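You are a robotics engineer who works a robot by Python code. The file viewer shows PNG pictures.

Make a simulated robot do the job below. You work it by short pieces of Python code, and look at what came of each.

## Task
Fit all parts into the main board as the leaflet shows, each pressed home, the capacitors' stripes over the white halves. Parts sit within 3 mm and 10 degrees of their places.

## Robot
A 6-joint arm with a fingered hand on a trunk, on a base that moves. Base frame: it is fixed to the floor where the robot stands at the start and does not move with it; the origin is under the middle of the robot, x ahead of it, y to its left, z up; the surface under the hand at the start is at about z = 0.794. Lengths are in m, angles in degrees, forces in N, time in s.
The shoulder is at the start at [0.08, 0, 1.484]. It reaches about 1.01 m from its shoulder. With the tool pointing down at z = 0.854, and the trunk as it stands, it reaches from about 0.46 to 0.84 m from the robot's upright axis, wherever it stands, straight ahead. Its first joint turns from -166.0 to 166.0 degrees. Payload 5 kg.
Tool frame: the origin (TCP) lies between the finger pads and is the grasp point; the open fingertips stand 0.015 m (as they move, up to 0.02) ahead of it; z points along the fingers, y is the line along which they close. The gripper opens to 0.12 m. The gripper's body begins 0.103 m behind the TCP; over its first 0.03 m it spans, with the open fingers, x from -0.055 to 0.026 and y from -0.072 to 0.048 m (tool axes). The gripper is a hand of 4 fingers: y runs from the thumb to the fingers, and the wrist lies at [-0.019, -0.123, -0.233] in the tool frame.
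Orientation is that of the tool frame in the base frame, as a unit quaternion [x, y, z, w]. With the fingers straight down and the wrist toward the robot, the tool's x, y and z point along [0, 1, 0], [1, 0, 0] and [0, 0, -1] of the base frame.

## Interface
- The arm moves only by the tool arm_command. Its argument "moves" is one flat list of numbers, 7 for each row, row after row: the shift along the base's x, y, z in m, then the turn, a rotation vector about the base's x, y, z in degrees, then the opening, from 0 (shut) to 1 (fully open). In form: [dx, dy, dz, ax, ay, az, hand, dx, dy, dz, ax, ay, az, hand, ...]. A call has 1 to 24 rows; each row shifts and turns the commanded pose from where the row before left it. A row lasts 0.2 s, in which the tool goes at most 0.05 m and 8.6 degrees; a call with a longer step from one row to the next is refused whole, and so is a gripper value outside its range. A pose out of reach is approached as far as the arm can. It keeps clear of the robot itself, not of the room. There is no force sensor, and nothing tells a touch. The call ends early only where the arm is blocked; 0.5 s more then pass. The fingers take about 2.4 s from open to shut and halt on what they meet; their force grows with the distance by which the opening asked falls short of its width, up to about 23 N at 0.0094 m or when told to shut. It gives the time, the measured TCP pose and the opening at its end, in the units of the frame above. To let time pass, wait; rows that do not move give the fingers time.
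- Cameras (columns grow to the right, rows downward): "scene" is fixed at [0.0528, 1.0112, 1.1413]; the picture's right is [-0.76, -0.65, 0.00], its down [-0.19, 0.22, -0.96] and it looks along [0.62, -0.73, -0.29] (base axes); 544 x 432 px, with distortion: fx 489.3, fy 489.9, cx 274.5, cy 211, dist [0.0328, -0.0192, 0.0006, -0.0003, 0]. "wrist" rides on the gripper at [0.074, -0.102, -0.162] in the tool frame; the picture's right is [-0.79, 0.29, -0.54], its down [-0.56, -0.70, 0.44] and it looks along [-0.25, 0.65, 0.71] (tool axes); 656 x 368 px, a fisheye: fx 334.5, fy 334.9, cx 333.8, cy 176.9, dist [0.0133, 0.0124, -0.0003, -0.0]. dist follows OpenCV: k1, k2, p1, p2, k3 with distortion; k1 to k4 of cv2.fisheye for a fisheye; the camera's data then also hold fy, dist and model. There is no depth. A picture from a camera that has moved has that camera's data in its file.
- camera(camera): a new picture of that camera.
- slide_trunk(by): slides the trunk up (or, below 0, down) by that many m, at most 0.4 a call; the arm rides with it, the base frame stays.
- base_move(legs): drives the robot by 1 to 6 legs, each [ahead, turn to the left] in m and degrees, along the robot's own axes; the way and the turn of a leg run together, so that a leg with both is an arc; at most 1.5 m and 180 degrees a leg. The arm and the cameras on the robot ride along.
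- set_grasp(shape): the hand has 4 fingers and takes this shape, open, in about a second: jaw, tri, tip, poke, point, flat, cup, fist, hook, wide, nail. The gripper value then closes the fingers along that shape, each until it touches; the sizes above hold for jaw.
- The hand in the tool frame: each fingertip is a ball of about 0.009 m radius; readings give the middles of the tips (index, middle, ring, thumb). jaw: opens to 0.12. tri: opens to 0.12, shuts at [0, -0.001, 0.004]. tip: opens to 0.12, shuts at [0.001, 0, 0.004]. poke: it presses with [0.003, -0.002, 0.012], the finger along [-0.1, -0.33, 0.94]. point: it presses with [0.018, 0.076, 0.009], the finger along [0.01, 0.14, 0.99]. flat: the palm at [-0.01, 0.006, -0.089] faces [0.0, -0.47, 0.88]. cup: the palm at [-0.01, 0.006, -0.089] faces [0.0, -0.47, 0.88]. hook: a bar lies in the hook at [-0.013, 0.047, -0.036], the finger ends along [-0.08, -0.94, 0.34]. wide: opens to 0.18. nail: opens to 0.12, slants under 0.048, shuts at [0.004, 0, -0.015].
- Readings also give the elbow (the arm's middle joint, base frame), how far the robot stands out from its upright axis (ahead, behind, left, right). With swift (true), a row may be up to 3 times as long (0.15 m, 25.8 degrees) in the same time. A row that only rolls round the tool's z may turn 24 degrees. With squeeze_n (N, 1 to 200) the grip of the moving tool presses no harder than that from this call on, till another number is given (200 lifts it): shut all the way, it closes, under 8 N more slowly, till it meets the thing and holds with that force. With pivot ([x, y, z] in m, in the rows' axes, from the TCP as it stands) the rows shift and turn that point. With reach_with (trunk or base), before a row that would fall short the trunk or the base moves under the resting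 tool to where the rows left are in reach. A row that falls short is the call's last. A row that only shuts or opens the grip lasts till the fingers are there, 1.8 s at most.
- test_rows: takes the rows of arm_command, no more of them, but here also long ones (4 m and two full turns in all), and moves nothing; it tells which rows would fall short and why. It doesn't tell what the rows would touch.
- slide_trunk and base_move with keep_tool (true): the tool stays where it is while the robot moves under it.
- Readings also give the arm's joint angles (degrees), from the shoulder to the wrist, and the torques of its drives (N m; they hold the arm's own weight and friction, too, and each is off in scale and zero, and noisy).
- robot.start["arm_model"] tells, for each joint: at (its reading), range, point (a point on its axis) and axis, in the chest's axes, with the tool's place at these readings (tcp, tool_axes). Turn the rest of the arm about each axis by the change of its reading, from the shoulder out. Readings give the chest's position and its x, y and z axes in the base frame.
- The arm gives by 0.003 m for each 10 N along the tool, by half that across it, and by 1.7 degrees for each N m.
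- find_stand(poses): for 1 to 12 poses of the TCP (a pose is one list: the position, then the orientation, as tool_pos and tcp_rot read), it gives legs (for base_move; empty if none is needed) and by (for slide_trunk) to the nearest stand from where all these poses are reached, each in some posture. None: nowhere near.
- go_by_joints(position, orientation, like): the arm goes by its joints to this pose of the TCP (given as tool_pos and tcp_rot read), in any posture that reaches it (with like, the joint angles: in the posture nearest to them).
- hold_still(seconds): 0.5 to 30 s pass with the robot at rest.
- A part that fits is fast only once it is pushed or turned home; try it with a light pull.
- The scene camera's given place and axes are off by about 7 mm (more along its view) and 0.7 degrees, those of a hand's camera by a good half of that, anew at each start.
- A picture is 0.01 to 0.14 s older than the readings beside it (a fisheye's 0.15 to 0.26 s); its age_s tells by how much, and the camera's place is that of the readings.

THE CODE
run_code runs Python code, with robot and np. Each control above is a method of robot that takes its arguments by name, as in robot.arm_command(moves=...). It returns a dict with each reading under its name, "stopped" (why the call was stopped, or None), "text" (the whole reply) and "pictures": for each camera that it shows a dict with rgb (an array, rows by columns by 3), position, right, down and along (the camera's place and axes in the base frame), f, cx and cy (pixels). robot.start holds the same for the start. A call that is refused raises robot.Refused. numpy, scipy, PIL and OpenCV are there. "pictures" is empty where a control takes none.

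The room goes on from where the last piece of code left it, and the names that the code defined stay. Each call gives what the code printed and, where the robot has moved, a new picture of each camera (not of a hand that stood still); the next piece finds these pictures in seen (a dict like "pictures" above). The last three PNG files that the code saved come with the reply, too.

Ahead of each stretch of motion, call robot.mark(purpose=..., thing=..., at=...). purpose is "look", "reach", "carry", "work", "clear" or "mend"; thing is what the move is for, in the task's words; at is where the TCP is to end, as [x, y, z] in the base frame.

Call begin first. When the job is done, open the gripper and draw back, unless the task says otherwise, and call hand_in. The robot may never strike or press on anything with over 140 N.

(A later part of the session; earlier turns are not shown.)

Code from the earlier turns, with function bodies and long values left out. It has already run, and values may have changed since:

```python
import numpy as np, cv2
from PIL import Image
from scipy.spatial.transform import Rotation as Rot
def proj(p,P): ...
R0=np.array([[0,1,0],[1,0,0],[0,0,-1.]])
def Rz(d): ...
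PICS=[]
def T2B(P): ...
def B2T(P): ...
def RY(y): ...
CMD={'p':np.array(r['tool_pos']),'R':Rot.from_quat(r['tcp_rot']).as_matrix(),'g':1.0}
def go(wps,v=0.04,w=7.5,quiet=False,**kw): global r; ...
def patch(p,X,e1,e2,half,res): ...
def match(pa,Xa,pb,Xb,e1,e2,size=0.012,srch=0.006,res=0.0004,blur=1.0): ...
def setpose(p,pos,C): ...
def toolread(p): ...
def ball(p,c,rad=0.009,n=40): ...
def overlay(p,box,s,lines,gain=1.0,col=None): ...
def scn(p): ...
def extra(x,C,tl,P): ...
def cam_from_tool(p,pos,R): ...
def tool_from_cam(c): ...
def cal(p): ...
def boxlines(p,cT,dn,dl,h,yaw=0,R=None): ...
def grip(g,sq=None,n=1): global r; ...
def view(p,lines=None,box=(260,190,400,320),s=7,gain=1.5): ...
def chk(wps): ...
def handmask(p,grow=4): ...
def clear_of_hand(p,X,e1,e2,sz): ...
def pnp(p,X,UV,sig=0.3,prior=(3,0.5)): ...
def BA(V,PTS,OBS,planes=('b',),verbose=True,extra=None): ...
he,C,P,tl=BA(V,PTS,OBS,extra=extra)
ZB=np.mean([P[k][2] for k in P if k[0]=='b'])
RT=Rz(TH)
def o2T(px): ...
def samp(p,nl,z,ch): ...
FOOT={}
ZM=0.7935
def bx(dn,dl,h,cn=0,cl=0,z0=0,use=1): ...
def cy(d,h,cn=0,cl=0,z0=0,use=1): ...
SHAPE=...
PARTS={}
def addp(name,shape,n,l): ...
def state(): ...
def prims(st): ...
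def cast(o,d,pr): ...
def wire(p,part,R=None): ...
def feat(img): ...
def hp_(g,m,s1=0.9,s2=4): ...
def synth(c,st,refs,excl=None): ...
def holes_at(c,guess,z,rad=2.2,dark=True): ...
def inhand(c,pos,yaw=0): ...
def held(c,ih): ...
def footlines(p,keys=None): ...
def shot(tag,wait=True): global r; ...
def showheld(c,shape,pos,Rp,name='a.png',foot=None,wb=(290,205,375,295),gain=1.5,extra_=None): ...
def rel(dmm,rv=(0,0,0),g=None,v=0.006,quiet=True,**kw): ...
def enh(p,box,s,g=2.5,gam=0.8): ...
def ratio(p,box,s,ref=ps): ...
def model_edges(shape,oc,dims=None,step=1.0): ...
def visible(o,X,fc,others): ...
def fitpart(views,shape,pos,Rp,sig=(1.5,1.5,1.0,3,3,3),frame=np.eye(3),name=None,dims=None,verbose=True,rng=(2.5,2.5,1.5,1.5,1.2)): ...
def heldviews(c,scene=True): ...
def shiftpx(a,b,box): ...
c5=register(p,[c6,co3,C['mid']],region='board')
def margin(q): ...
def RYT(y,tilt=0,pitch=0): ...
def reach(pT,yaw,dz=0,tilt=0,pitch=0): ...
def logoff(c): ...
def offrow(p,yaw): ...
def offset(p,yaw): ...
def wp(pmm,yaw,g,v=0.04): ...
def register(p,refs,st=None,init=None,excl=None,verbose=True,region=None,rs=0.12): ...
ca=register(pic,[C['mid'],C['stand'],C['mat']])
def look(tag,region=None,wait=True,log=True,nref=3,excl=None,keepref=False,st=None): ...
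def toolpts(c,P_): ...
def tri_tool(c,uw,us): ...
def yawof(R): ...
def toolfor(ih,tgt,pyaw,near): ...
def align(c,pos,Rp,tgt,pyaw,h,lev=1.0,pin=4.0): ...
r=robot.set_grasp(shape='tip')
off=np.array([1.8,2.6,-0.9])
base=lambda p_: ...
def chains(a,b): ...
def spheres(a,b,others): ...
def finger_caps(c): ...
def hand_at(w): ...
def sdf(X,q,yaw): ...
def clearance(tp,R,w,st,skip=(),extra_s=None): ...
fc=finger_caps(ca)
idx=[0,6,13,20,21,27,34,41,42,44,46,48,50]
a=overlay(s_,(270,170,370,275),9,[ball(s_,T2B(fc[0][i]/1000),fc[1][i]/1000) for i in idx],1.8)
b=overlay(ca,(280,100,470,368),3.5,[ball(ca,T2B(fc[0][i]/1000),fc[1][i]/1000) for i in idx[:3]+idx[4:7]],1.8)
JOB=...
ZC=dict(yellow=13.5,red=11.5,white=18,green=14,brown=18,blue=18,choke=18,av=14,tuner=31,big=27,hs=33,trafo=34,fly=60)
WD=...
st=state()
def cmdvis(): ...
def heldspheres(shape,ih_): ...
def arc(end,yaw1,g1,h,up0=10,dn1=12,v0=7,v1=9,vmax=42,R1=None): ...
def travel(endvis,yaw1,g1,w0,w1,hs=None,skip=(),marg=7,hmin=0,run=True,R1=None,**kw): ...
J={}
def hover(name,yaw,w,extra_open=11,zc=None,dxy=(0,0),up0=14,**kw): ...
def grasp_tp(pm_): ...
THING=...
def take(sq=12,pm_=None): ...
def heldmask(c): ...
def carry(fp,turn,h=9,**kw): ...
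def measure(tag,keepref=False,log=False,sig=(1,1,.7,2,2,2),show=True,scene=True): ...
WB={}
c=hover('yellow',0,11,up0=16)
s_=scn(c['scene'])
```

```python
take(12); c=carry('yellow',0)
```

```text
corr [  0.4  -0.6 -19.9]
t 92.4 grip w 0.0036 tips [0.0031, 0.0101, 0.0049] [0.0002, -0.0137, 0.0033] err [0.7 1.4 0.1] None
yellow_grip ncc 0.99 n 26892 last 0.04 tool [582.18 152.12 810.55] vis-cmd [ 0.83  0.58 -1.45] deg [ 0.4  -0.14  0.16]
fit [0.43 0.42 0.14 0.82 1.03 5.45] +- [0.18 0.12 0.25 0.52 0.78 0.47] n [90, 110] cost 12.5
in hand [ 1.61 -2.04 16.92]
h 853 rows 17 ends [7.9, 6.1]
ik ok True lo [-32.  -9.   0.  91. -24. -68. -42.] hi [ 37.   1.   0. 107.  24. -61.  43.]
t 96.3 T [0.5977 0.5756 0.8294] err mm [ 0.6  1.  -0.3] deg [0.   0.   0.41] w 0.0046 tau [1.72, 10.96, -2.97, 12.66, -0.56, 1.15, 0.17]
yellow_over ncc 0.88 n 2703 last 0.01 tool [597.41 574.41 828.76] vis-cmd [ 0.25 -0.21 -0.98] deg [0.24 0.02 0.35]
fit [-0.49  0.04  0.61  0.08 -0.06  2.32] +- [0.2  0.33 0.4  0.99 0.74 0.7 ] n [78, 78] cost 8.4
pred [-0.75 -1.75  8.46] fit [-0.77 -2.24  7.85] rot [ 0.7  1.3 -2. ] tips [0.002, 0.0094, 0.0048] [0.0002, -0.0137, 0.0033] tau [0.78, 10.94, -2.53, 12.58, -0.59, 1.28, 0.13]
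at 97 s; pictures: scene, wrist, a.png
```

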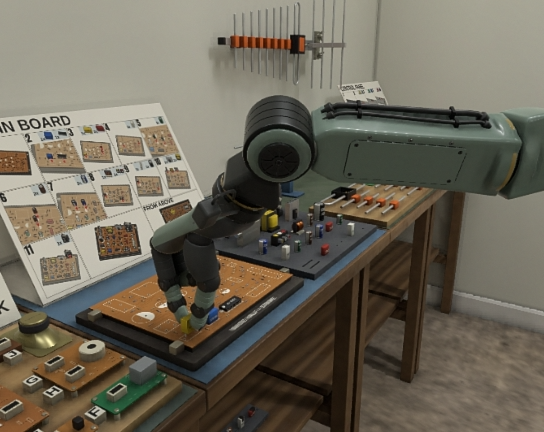

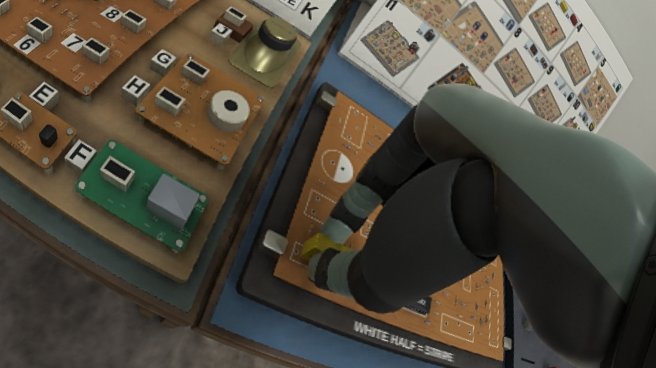

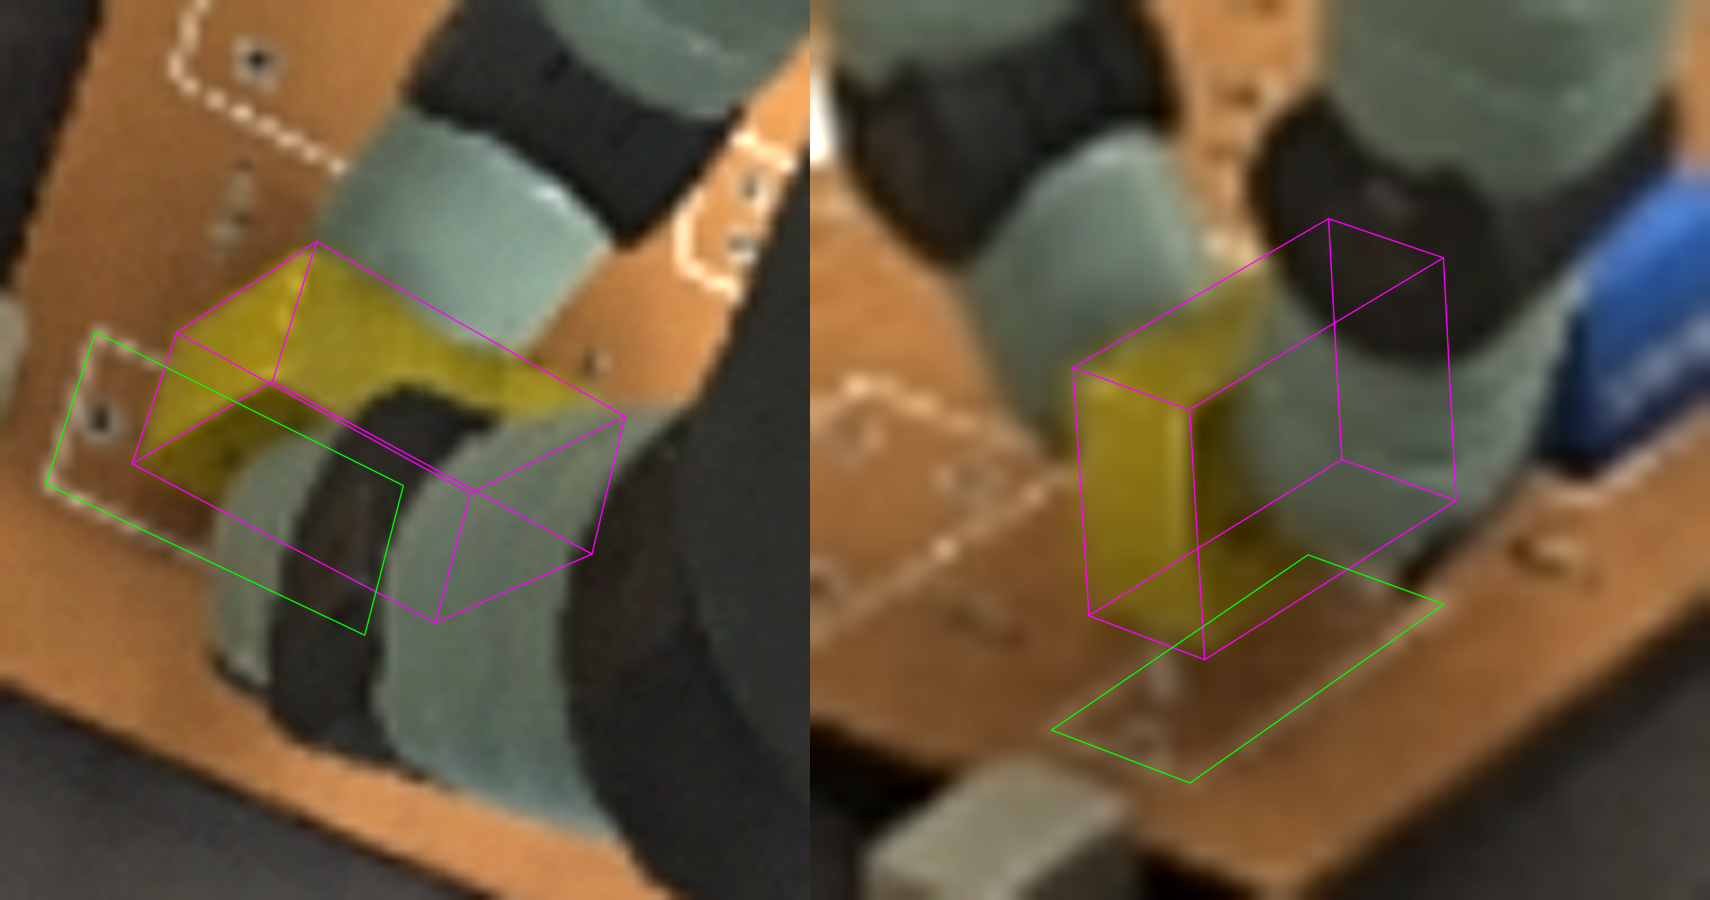

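```python
def adopt(wpos=1.0,wrot=0.7):
    c=J['c']; pos,Rp=J['pred']; o=J['fit']
    P_=pos+(o[0]-pos)*wpos; R_=Rot.from_rotvec(Rot.from_matrix(o[1]@Rp.T).as_rotvec()*wrot).as_matrix()@Rp
    J['ih']=(c['tR'].T@(P_-c['tp']),c['tR'].T@R_); return P_,R_
def near(h=5.8,lev=0.6,wpos=1.0,wrot=0.8,**kw):
    P_,R_=adopt(wpos,wrot); pc,Rc,d,rv=align(J['c'],P_,R_,J['tgt'],J['turn'],h,lev=lev,pin=4.5); print('align',d.round(2),rv.round(1))
    go([(pc,Rc,0,0.002)],w=3,quiet=True); return measure('near',sig=(.6,.6,.5,1.5,1.5,1.5),**kw)
def push(over=5.0,wpos=0.5,wrot=0.5,show=True):
    P_,R_=adopt(wpos,wrot); c=J['c']; robot.mark(purpose='work',thing=THING[J['shape']],at=[float(x) for x in T2B((c['tp']+J['tgt']-P_)/1000)])
    h=P_[2]-J['tgt'][2]; pc,Rc,d,rv=align(c,P_,R_,J['tgt'],J['turn'],h-0.7,lev=0,pin=4.5); print('last corr',d.round(2),rv.round(1))
    J['free']=c['tp'][2]-B2T(c['cmd'][0])[2]*1000; J['over']=over
    go([(pc,Rc,0,0.002),(pc+np.array([0,0,-(h-0.7)-over])/1000,Rc,0,0.002)],w=3,quiet=True)
    c=measure('home',sig=(.6,.6,1.5,2,2,2),show=show); print('spring %.1f mm'%(c['tp'][2]-B2T(c['cmd'][0])[2]*1000-J['free'])); J['home']=c
def release(w_extra=8,pull=2.6):
    c=J['home']; sp=c['tp'][2]-B2T(c['cmd'][0])[2]*1000-J['free']
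    rel([0,0,sp+pull],v=0.004); c2=look(J['name']+'_pull',excl=heldmask(J['hover']),log=False)
    print('pull: tool rose %.2f'%(c2['tp'][2]-c['tp'][2]),'spring %.1f'%(c2['tp'][2]-B2T(c2['cmd'][0])[2]*1000-J['free']),'tau',r['joint torques']); J['pull']=c2
    robot.mark(purpose='clear',thing=THING[J['shape']],at=[float(x) for x in T2B((c2['tp']+[0,0,25])/1000)])
    grip((J['w']+w_extra)/120); PARTS[J['name']].update(p=J['tgt'].copy(),yaw=float(J['turn']),on='board'); DONE.append(J['name'])
DONE=['relay','ic']
near(show=False); 
e=(J['fit'][0]+J['pred'][0])/2-J['tgt']
if np.hypot(*e[:2])<1.3: push()
```

```text
align [ 0.61  2.4  -2.02] [-0.4 -0.7  1.5]
yellow_near ncc 0.99 n 2477 last 0.01 tool [598.36 577.92 827.06] vis-cmd [ 0.59  0.91 -0.66] deg [0.4  0.17 0.26]
fit [ 0.47 -0.2   0.08  1.52  0.63 -0.62] +- [0.17 0.28 0.35 0.79 0.7  0.78] n [83, 82] cost 14.8
pred [0.34 1.15 6.13] fit [-0.13  1.77  6.06] rot [1.2 2.1 0.5] tips [0.002, 0.0094, 0.0048] [0.0002, -0.0137, 0.0033] tau [1.22, 12.32, -3.05, 12.64, -0.54, 1.4, 0.18]
at 98 s; pictures: scene, wrist
```

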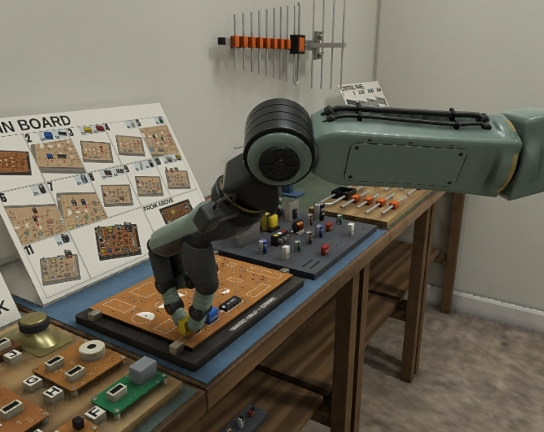

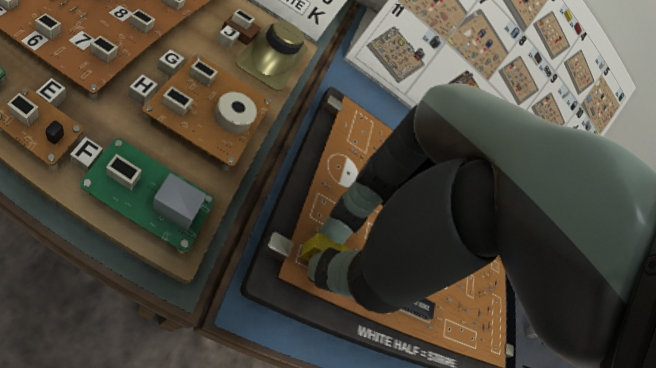

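```python
def push(over=5.0,wpos=0.5,wrot=0.5,gain=0.7,show=True):
    P_,R_=adopt(wpos,wrot); c=J['c']; robot.mark(purpose='work',thing=THING[J['shape']],at=[float(x) for x in T2B((c['tp']+J['tgt']-P_)/1000)])
    h=P_[2]-J['tgt'][2]; pc,Rc,d,rv=align(c,P_,R_,J['tgt'],J['turn'],h-0.7,lev=0,pin=4.5); print('last corr',d.round(2),rv.round(1))
    pc=pc-np.r_[d[:2],0]*(1-gain)/1000
    J['free']=c['tp'][2]-B2T(c['cmd'][0])[2]*1000; J['over']=over
    go([(pc,Rc,0,0.002),(pc+np.array([0,0,-(h-0.7)-over])/1000,Rc,0,0.002)],w=3,quiet=True)
    c=measure('home',sig=(.6,.6,1.5,2,2,2),show=show); print('spring %.1f mm'%(c['tp'][2]-B2T(c['cmd'][0])[2]*1000-J['free'])); J['home']=c
push()
```

```text
last corr [ 0.   -1.53 -0.7 ] [-0.  -0.  -0.2]
yellow_home ncc 0.96 n 2408 last 0.01 tool [598.28 576.31 820.09] vis-cmd [0.52 0.37 3.47] deg [ 0.5  -0.04  0.53]
fit [-0.08  0.03 -0.74  0.95 -0.36  0.12] +- [0.16 0.25 0.38 0.64 0.61 0.52] n [82, 88] cost 9.7
pred [ 0.09 -0.12 -0.88] fit [-0.09 -0.26 -0.14] rot [0.6 2.2 0.1] tips [0.002, 0.0094, 0.0048] [0.0002, -0.0137, 0.0033] tau [1.18, 9.07, -2.66, 9.06, -0.22, 0.83, 0.16]
spring 4.1 mm
at 100 s; pictures: scene, wrist, a.png
```

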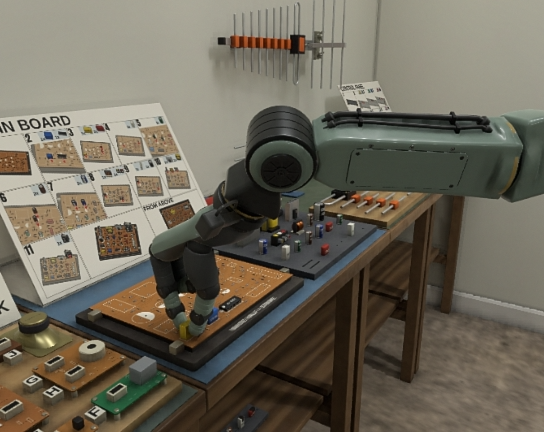

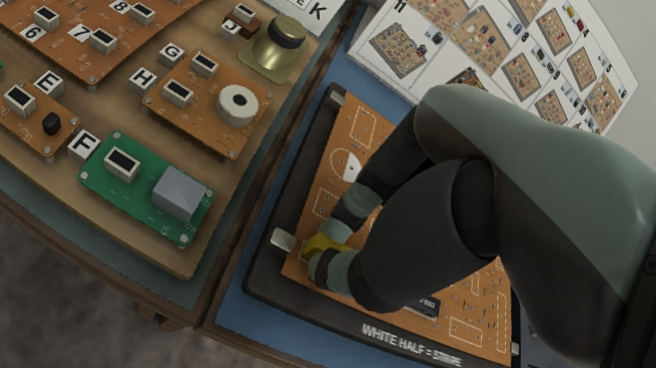

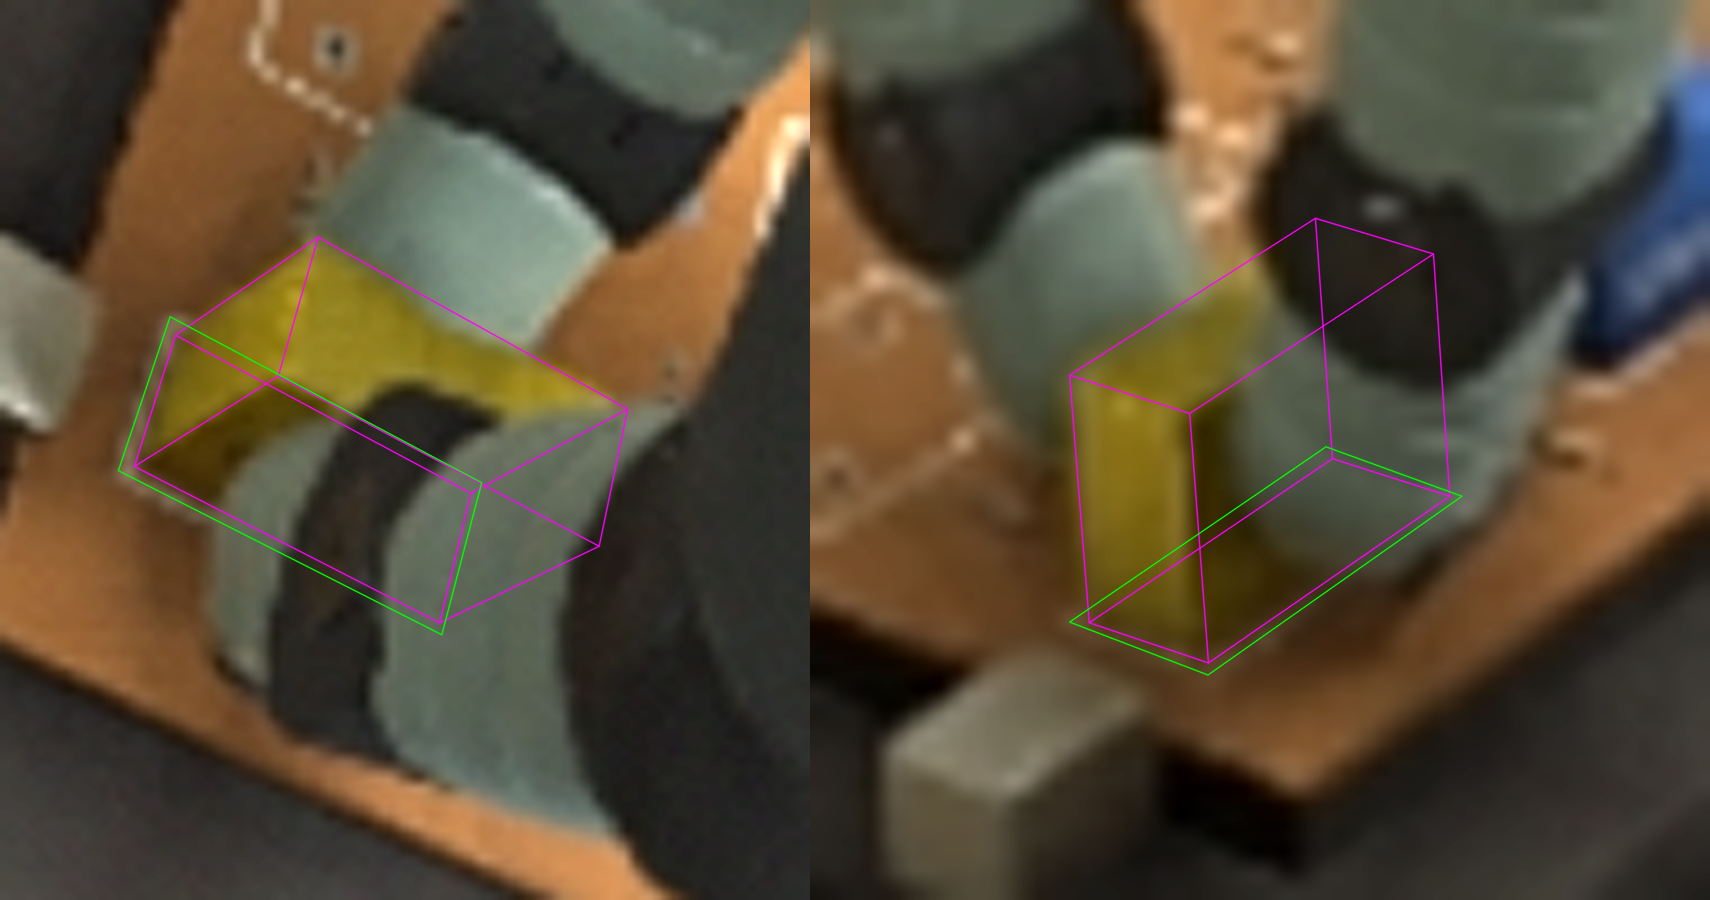

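```python
def verify(c,names,fn='b.png',wrist=False,hh=22):
    s_=scn(c['scene']); ims=[]; st=state()
    for nm in names:
        v=PARTS[nm]; o=fitpart([(s_,finger_caps(c),st)],v['shape'],v['p'],Rz(v['yaw']),sig=(.25,.25,1.5,1,1,1),name=nm,verbose=False)
        print('seat',nm,(o[0]-v['p']).round(2),np.degrees(Rot.from_matrix(o[1]@Rz(-v['yaw'])).as_rotvec()).round(1),round(o[2],2))
        top=max(q[4] for q in SHAPE[v['shape']]); u=proj(s_,T2B((v['p']+[0,0,top/2])/1000))[0].round().astype(int); k=max(hh,int(top*0.55))
        ims.append(cv2.resize(overlay(s_,(u[0]-k,u[1]-k,u[0]+k,u[1]+k),12,wire(s_,v),1.4),(528,528),interpolation=cv2.INTER_AREA))
    Image.fromarray(np.hstack(ims)).save(fn)
release()
last=dict(J)
c=hover('red1',-4,9); verify(c,['yellow'])
showheld(c,'red',J['pm'],np.eye(3),wb=(270,205,375,315),gain=1.8)
```

```text
yellow_pull ncc 0.95 n 2454 last 0.02 tool [598.03 576.08 821.24] vis-cmd [ 0.26  0.13 -2.1 ] deg [0.41 0.24 0.54]
pull: tool rose 1.15 spring -1.4 tau [0.96, 13.57, -3.3, 14.03, -0.88, 1.65, 0.24]
t 102.8 grip w 0.0176 tips [0.0015, 0.0192, 0.0054] [-0.0008, -0.0202, 0.0039] err [ 0.8  1.3 -0.2] None
h 843 rows 15 ends [1.3, 10.0]
ik ok True lo [-32. -10.   0.  92. -25. -66. -26.] hi [ 27.   0.   0. 106.  15. -59.  42.]
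t 106.3 T [0.5831 0.2165 0.8282] err mm [ 2.  -0.5 -0. ] deg [ 0.16 -0.02  0.1 ] w 0.0178 tau [1.02, 8.94, -2.85, 12.46, 0.75, 1.44, 0.2]
red1_hover ncc 0.97 n 28098 last 0.03 tool [582.25 216.94 827.43] vis-cmd [ 1.11 -0.03 -0.8 ] deg [ 0.11 -0.12  0.02]
fit [ 0.05 -0.36 -0.1   0.02 -0.05 -0.1 ] +- [0.16 0.19 0.24 0.2  0.2  0.47] n [77, 128] cost 17.0
part [580.18 217.96 793.4 ] map [580.12 218.31 793.5 ]
seat yellow [ 0.07 -0.12  0.13] [-0.2 -0.6  0.4] 0.21
at 107 s; pictures: scene, wrist, b.png, a.png
```

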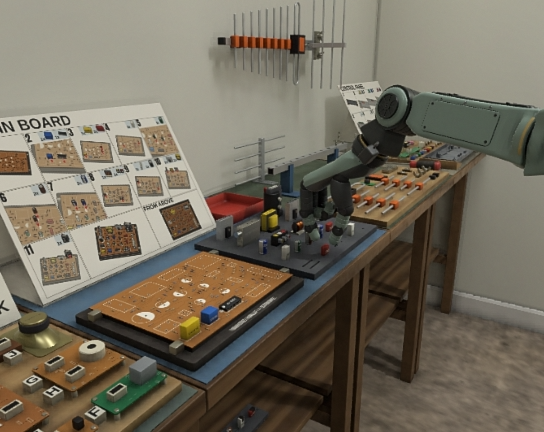

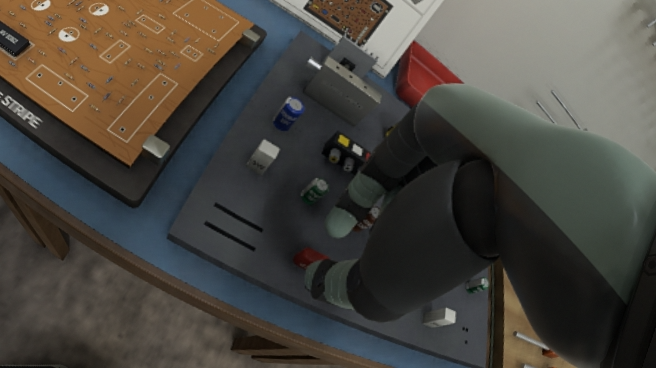

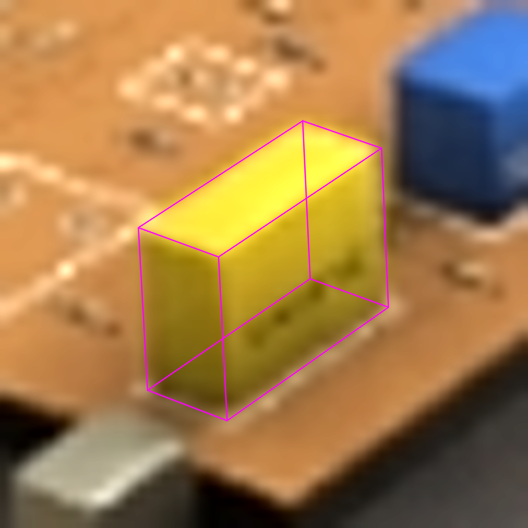

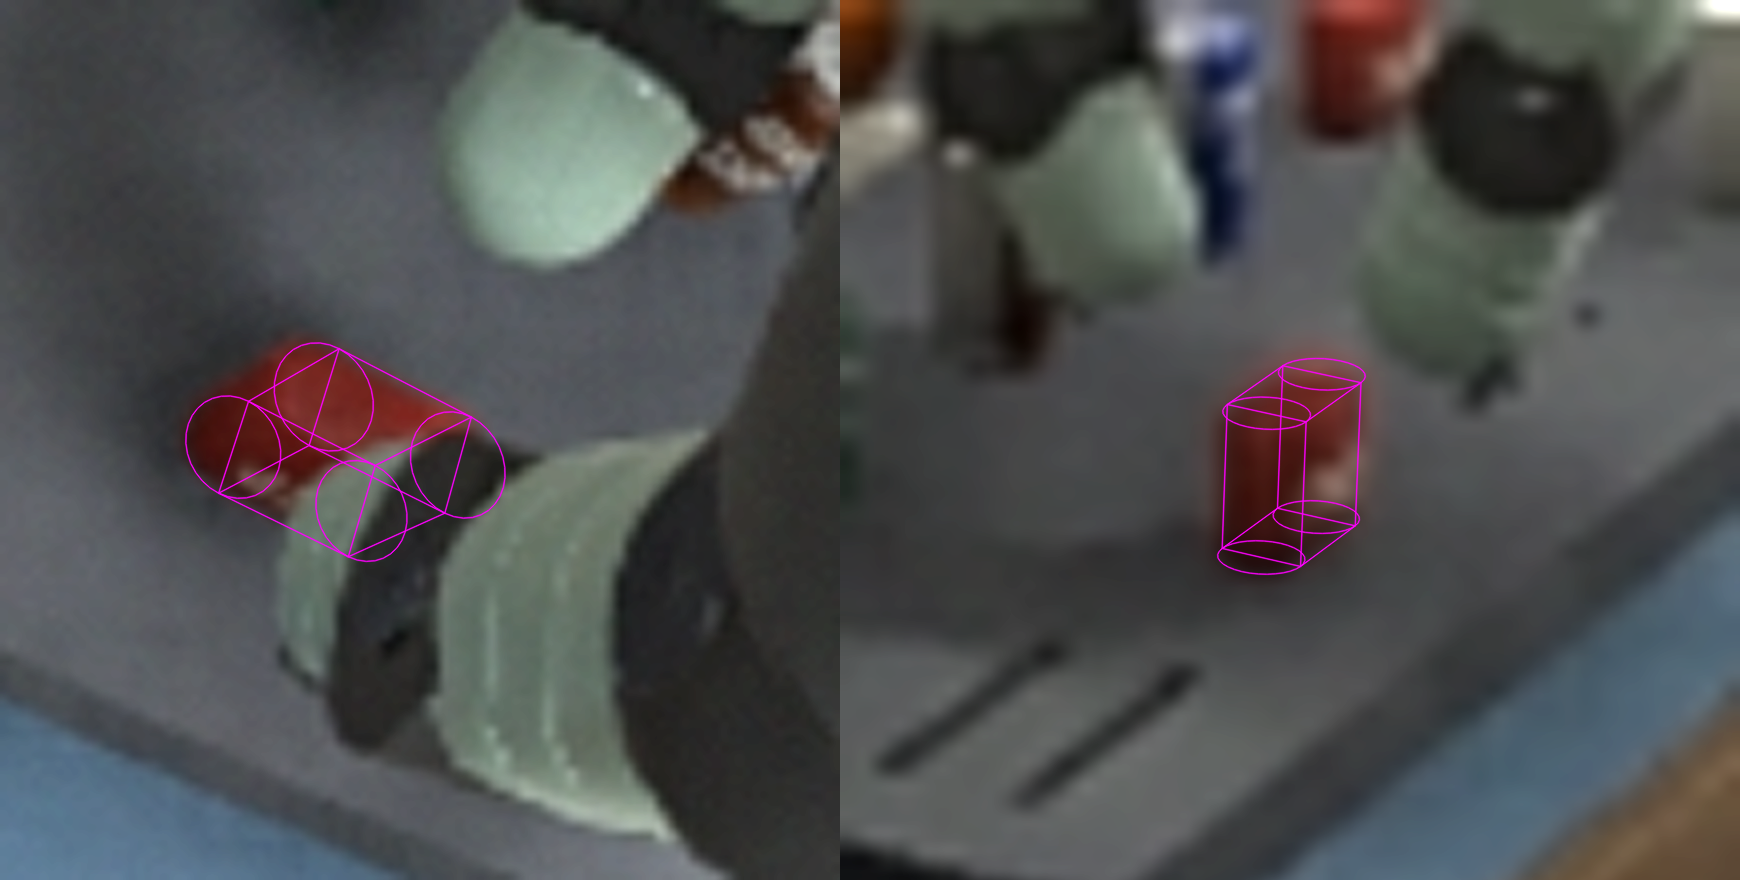

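```python
take(12); c=carry('redA',0)
```

```text
corr [ -1.    0.3 -17.9]
t 109.2 grip w 0.0001 tips [0.0035, 0.0062, 0.0051] [-0.0004, -0.016, 0.0044] err [1.3 0.4 0.1] None
red1_grip ncc 0.99 n 28414 last 0.05 tool [582.42 216.92 809.65] vis-cmd [ 2.24 -0.36 -0.65] deg [ 0.1  -0.3  -0.02]
fit [-1.3  -0.12 -0.1   1.73 -1.9  -1.14] +- [0.23 0.22 0.26 1.09 1.2  1.25] n [51, 69] cost 12.9
in hand [ 1.11 -3.42 16.22]
h 849 rows 12 ends [14.4, 65.1]
ik ok True lo [ -5.  -6.   0.  87.  -7. -62. -27.] hi [ 27.   6.   0. 103.  16. -56.  11.]
t 112.1 T [0.6926 0.4142 0.8303] err mm [1.3 0.  0.8] deg [0.02 0.16 0.19] w 0.0047 tau [1.03, 14.46, -2.77, 12.05, 0.1, 1.58, 0.24]
red1_over ncc 0.89 n 34935 last 0.01 tool [692.62 414.44 828.7 ] vis-cmd [ 1.33  0.24 -0.84] deg [0.14 0.15 0.22]
fit [ 0.9   2.69 -1.59 -0.8  -2.34 -2.81] +- [0.21 0.29 0.42 1.13 0.98 1.01] n [50, 61] cost 16.0
pred [ 0.82 -0.    9.11] fit [ 3.66  0.38 10.69] rot [-0.5 -2.1  3.1] tips [0.0041, 0.0096, 0.0046] [0.0012, -0.0121, 0.0026] tau [0.63, 13.73, -2.79, 13.1, 0.04, 1.5, 0.25]
at 113 s; pictures: scene, wrist, a.png
```

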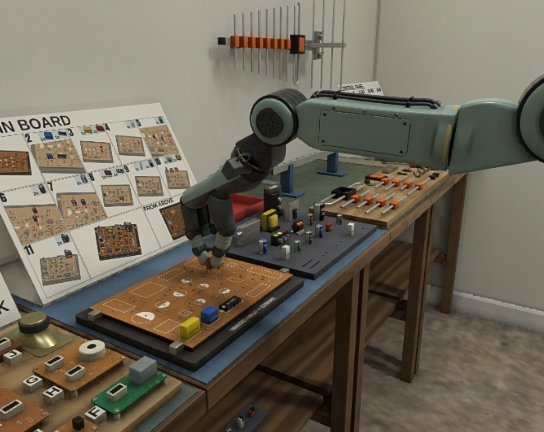

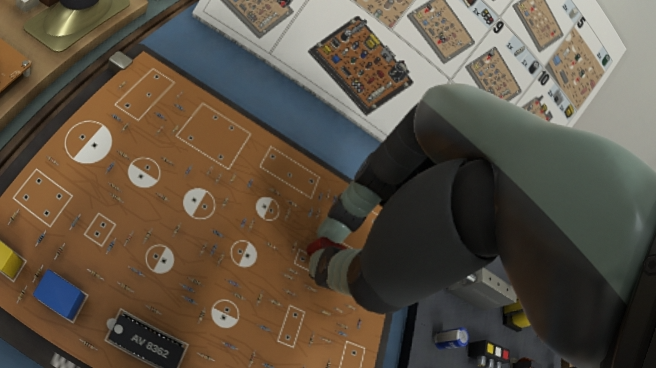

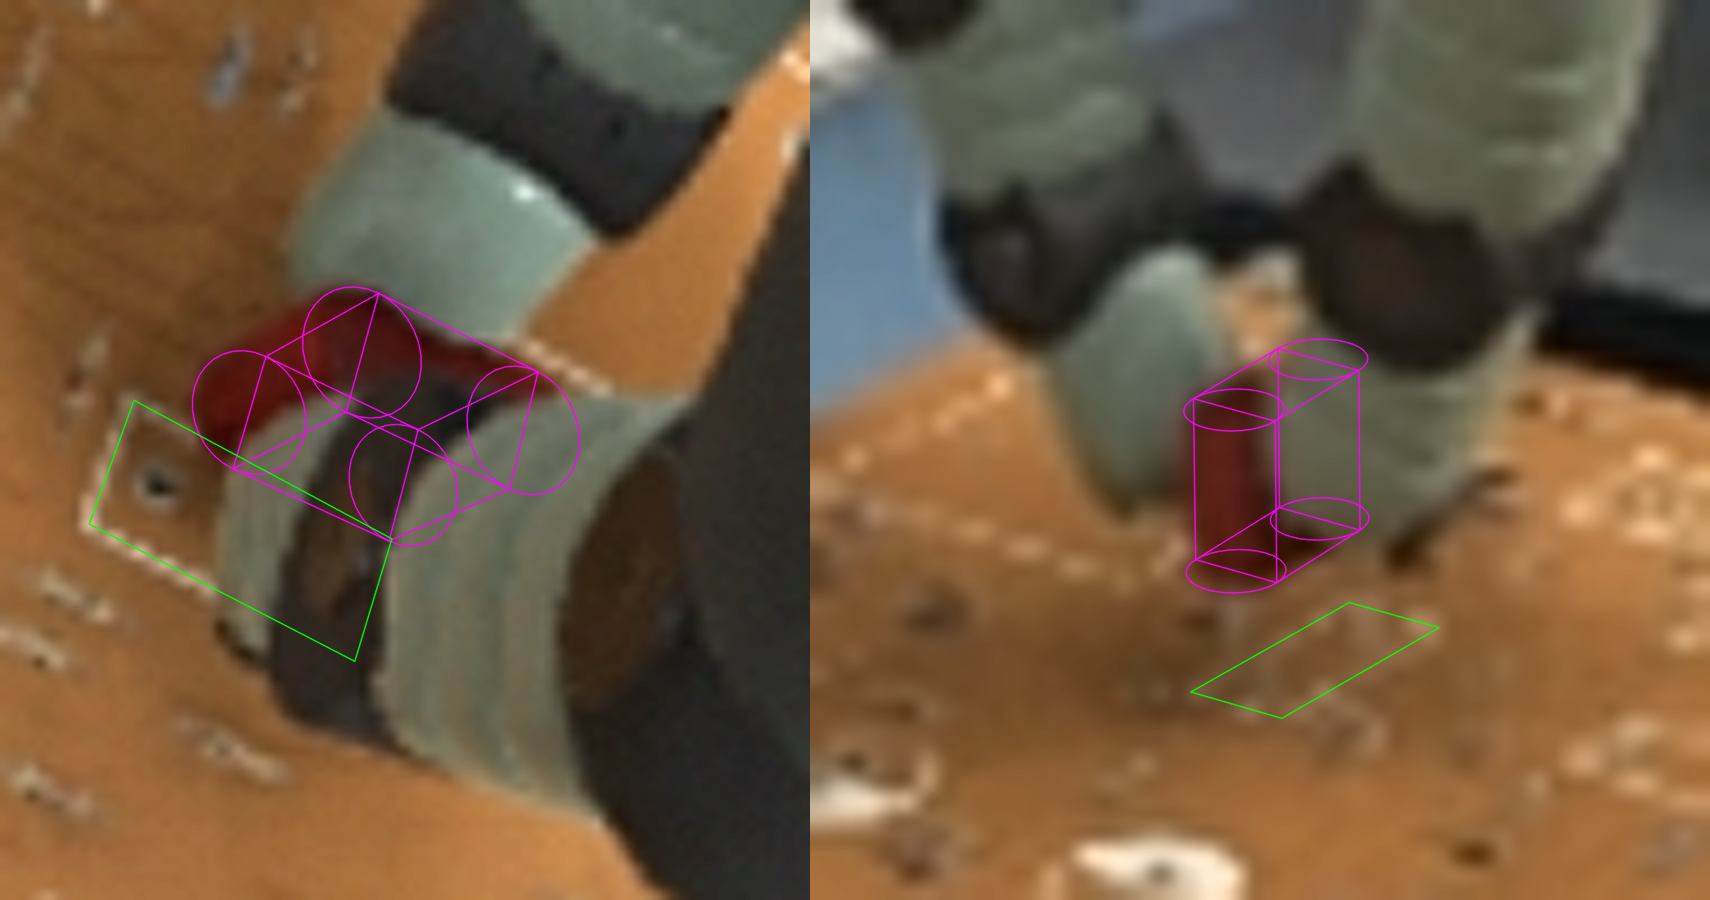

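```python
PINS=dict(red=[(0,7.5),(0,-7.5)],yellow=[(0,11.25),(0,-11.25)],white=[(0,3),(0,-3)],green=[(0,2.5),(0,-2.5)],brown=[(0,2.5),(0,-2.5)],blue=[(0,3.75),(0,-3.75)],big=[(0,5),(0,-5)],
 choke=[(6,8),(6,-8),(-6,8),(-6,-8)],av=[(0,16.7),(0,-16.7),(4,0)],tuner=[(0,25),(0,-8),(0,-25)],hs=[(3.3,17),(3.3,-17),(-2.6,0)],trafo=[(13,7),(13,-7),(-13,12),(-13,-12)],fly=[(12,9),(12,-9),(-12,15),(-12,-15)])
def showheld(c,shape,pos,Rp,name='a.png',foot=None,wb=(290,205,375,295),gain=1.5,H=720):
    part=dict(shape=shape,p=pos,yaw=0); s_=scn(c['scene']); top=max(q[4] for q in SHAPE[shape]); u=proj(s_,T2B((pos+[0,0,top/2-3])/1000))[0].round().astype(int); ims=[]
    hh=22 if shape not in('fly','tuner','trafo','hs','av','big') else 38
    for cam,box,g in((c,wb,gain),(s_,(u[0]-hh,u[1]-hh,u[0]+hh,u[1]+hh),1.4)):
        Lw=wire(cam,part,Rp); F=[]; Pn=[]
        if foot:
            F=footlines(cam,[foot]); tg=np.array([*FOOT[foot][:2],ZB*1000])+J.get('tadj',0)
            for a,b in PINS.get(shape,[]):
                Pn.append(proj(cam,T2B((pos+np.array([[a,b,-4.2],[a,b,-4.8]])@Rp.T)/1000)))
                F.append(proj(cam,T2B((tg+Rz(J['turn'])@[a,b,0]+np.array([[1,1,0],[1,-1,0],[-1,-1,0],[-1,1,0],[1,1,0]]))/1000)))
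        s=H//(box[3]-box[1]); ims.append(overlay(cam,box,s,Lw+F+Pn,g,[(255,0,255)]*len(Lw)+[(0,255,0)]*len(F)+[(0,255,255)]*len(Pn)))
    h=min(i.shape[0] for i in ims); Image.fromarray(np.hstack([i[:h] for i in ims])).save(name)
WB=dict(red=(290,215,370,295))
near(h=6.3,lev=0.3,wrot=0.7)
Image.fromarray(np.hstack([enh(J['c'],(295,225,355,285),12,2.4),enh(J['c']['scene'],(195,250,225,280),24,2.2)])).save('b.png')
```

```text
align [-3.68 -0.4  -4.39] [-0.   0.6 -2.2]
red1_near ncc 0.99 n 36725 last 0.01 tool [688.53 414.86 824.48] vis-cmd [ 0.92  1.06 -0.68] deg [ 0.06 -0.18  0.05]
fit [ 0.45 -0.16 -0.21 -0.79 -0.47  0.58] +- [0.19 0.23 0.32 1.01 0.93 0.88] n [52, 63] cost 9.6
pred [-0.43  0.79  6.46] fit [-0.42  1.16  6.68] rot [-0.6 -2.4 -0.7] tips [0.0041, 0.0096, 0.0046] [0.0012, -0.0121, 0.0026] tau [0.78, 14.52, -2.5, 11.48, 0.1, 1.44, 0.14]
at 114 s; pictures: scene, wrist, a.png, b.png
```

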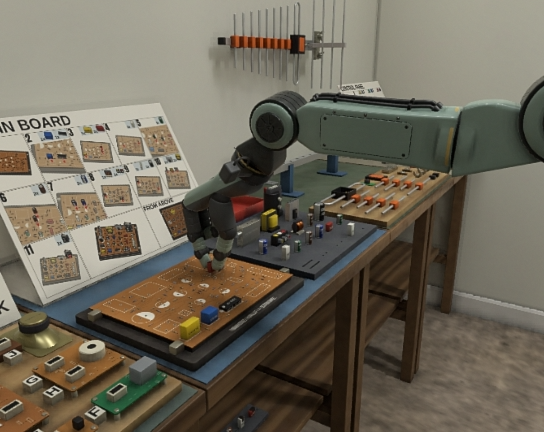

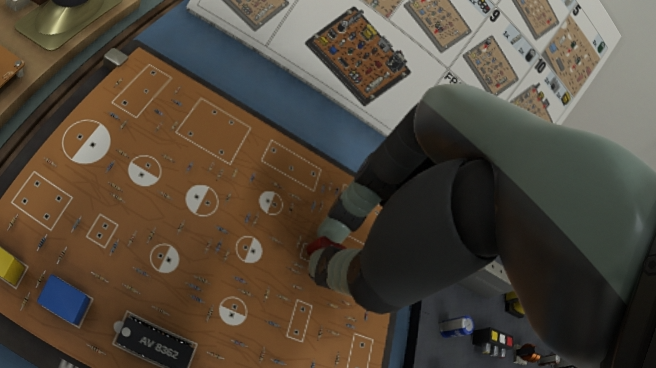

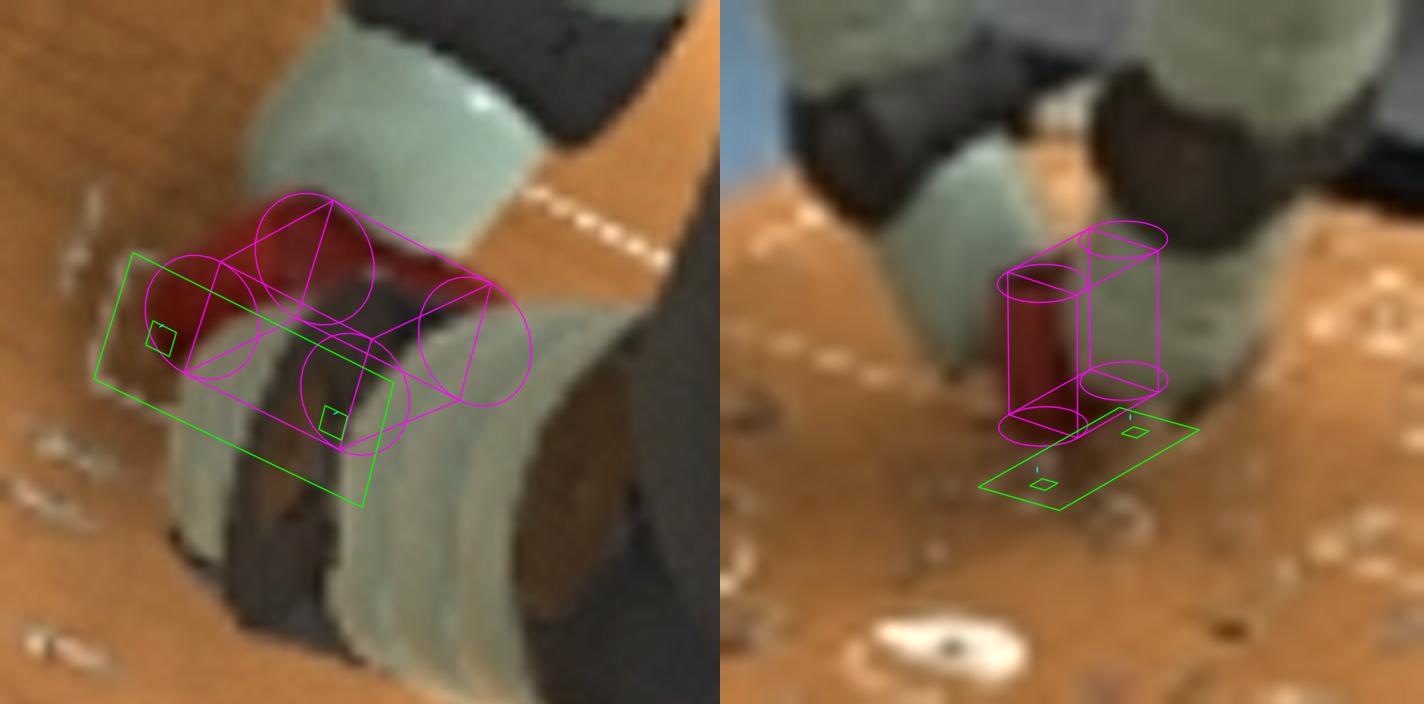

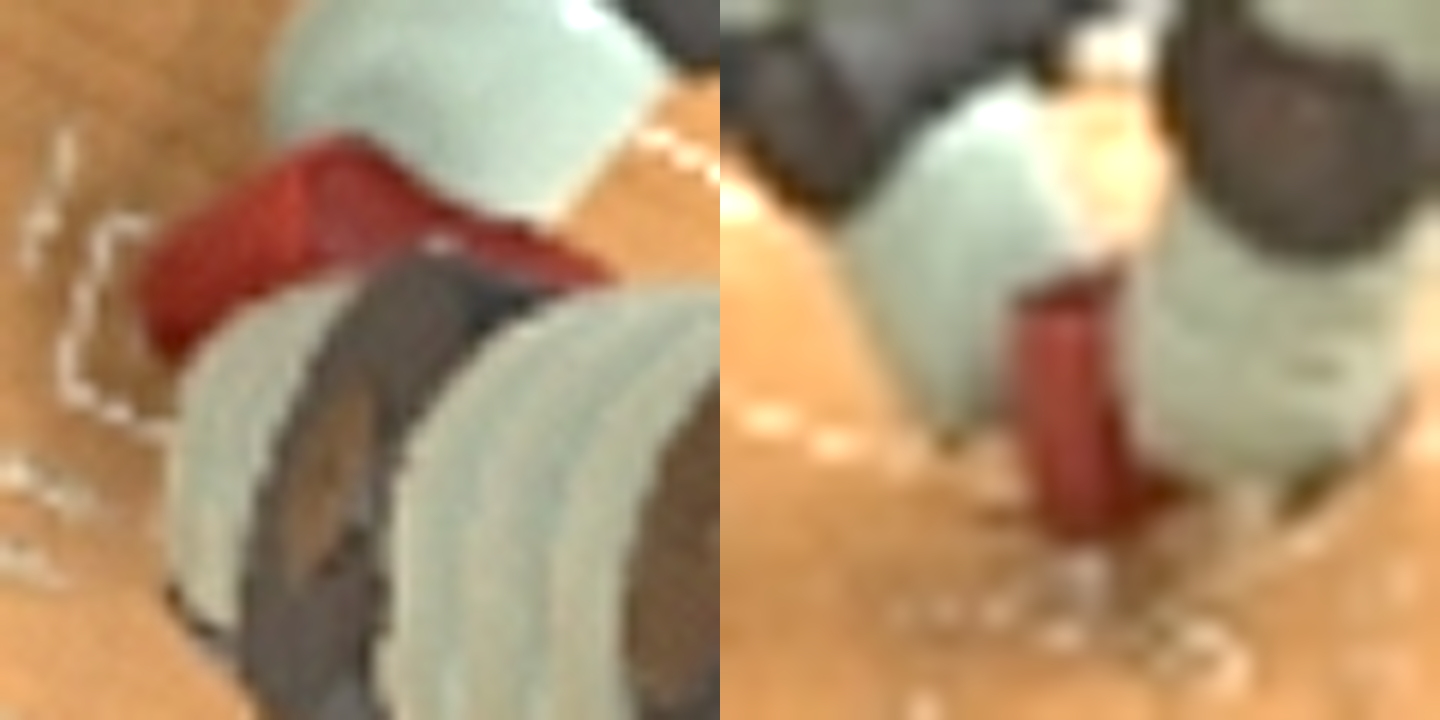

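```python
J['fit']=(J['fit'][0]+[-0.5,-0.1,0],J['fit'][1],0)
push(over=6,gain=0.8)
```

```text
last corr [ 0.53 -0.9  -0.7 ] [0.  0.  0.5]
red1_home ncc 0.99 n 38251 last 0.02 tool [690.08 413.38 817.54] vis-cmd [2.05 0.29 4.96] deg [ 0.15 -0.46  0.12]
fit [ 0.68 -0.27 -0.52 -1.82 -1.25  0.62] +- [0.2  0.28 0.43 0.97 0.87 0.93] n [53, 70] cost 11.4
pred [ 0.94 -0.54 -0.37] fit [ 1.01 -0.09  0.18] rot [-1.6 -4.  -0.5] tips [0.004, 0.0091, 0.0053] [0.0022, -0.0131, 0.0029] tau [1.39, 9.84, -2.79, 7.99, 0.01, 0.84, 0.15]
spring 5.6 mm
at 116 s; pictures: scene, wrist, a.png
```

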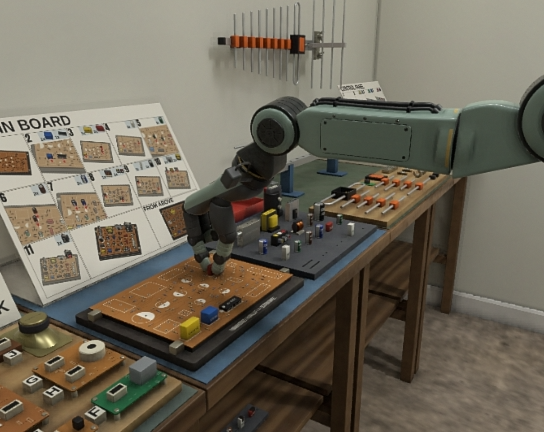

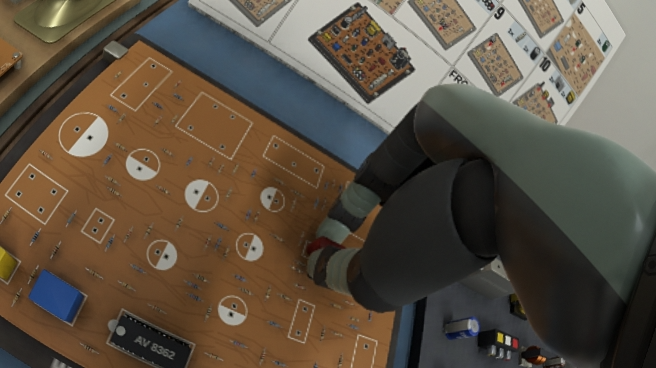

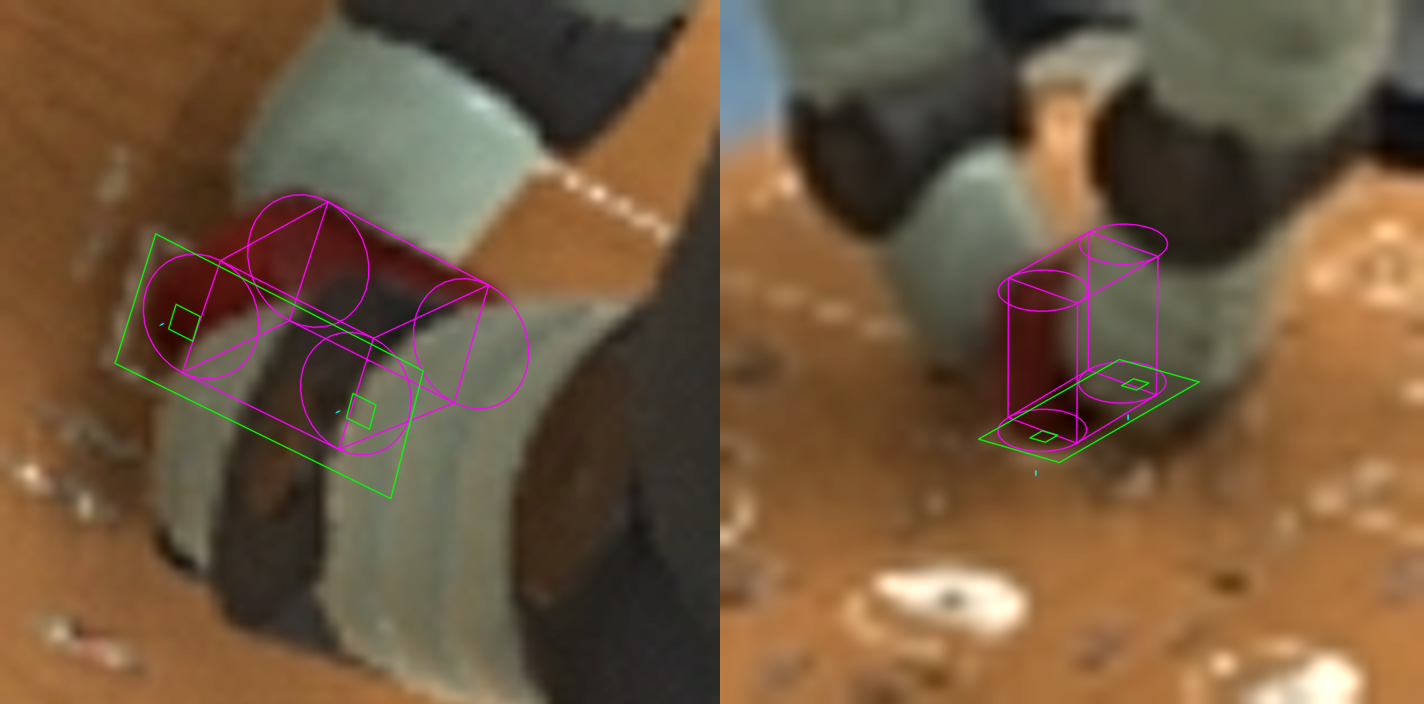

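```python
release()
rel([0,0,22],v=0.012); c=look('red1_done',keepref=True)
v=PARTS['red1']
o=fitpart(heldviews(c),'red',v['p'],Rz(0),sig=(.7,.7,1.5,2,2,2),name='red1'); print((o[0]-v['p']).round(2))
hv=J['hover']; o2=fitpart(heldviews(hv),'red',J['pm'],Rz(0),sig=(.7,.7,1.5,2,2,2),name='red1'); print('on mat',(o2[0]-J['pm']).round(2))
showheld(c,'red',v['p'],Rz(0),wb=(270,220,350,300),gain=1.8,foot='redA')
```

```text
red1_pull ncc 0.99 n 38031 last 0.03 tool [689.37 413.57 818.61] vis-cmd [ 1.34  0.49 -2.21] deg [ 0.02 -0.19  0.09]
pull: tool rose 1.07 spring -1.5 tau [0.24, 14.48, -3.11, 13.3, 0.56, 1.42, 0.26]
t 119.3 grip w 0.0177 tips [0.003, 0.0173, 0.0048] [-0.0001, -0.0187, 0.003] err [ 0.8  1.1 -0.7] None
red1_done ncc 0.99 n 33515 last 0.01 tool [689.14 414.11 840.88] vis-cmd [ 1.11  1.02 -1.95] deg [ 0.06 -0.17  0.09]
fit [-0.07  0.02  0.48  1.33  0.42 -2.21] +- [0.18 0.17 0.31 0.91 0.67 0.93] n [81, 137] cost 22.3
[-0.13  0.24  0.49]
fit [-0.23 -0.79 -0.5   3.38 -2.69 -2.24] +- [0.22 0.22 0.38 1.06 0.86 1.02] n [69, 128] cost 17.5
on mat [ 0.23 -0.23 -0.47]
at 121 s; pictures: scene, wrist, a.png
```

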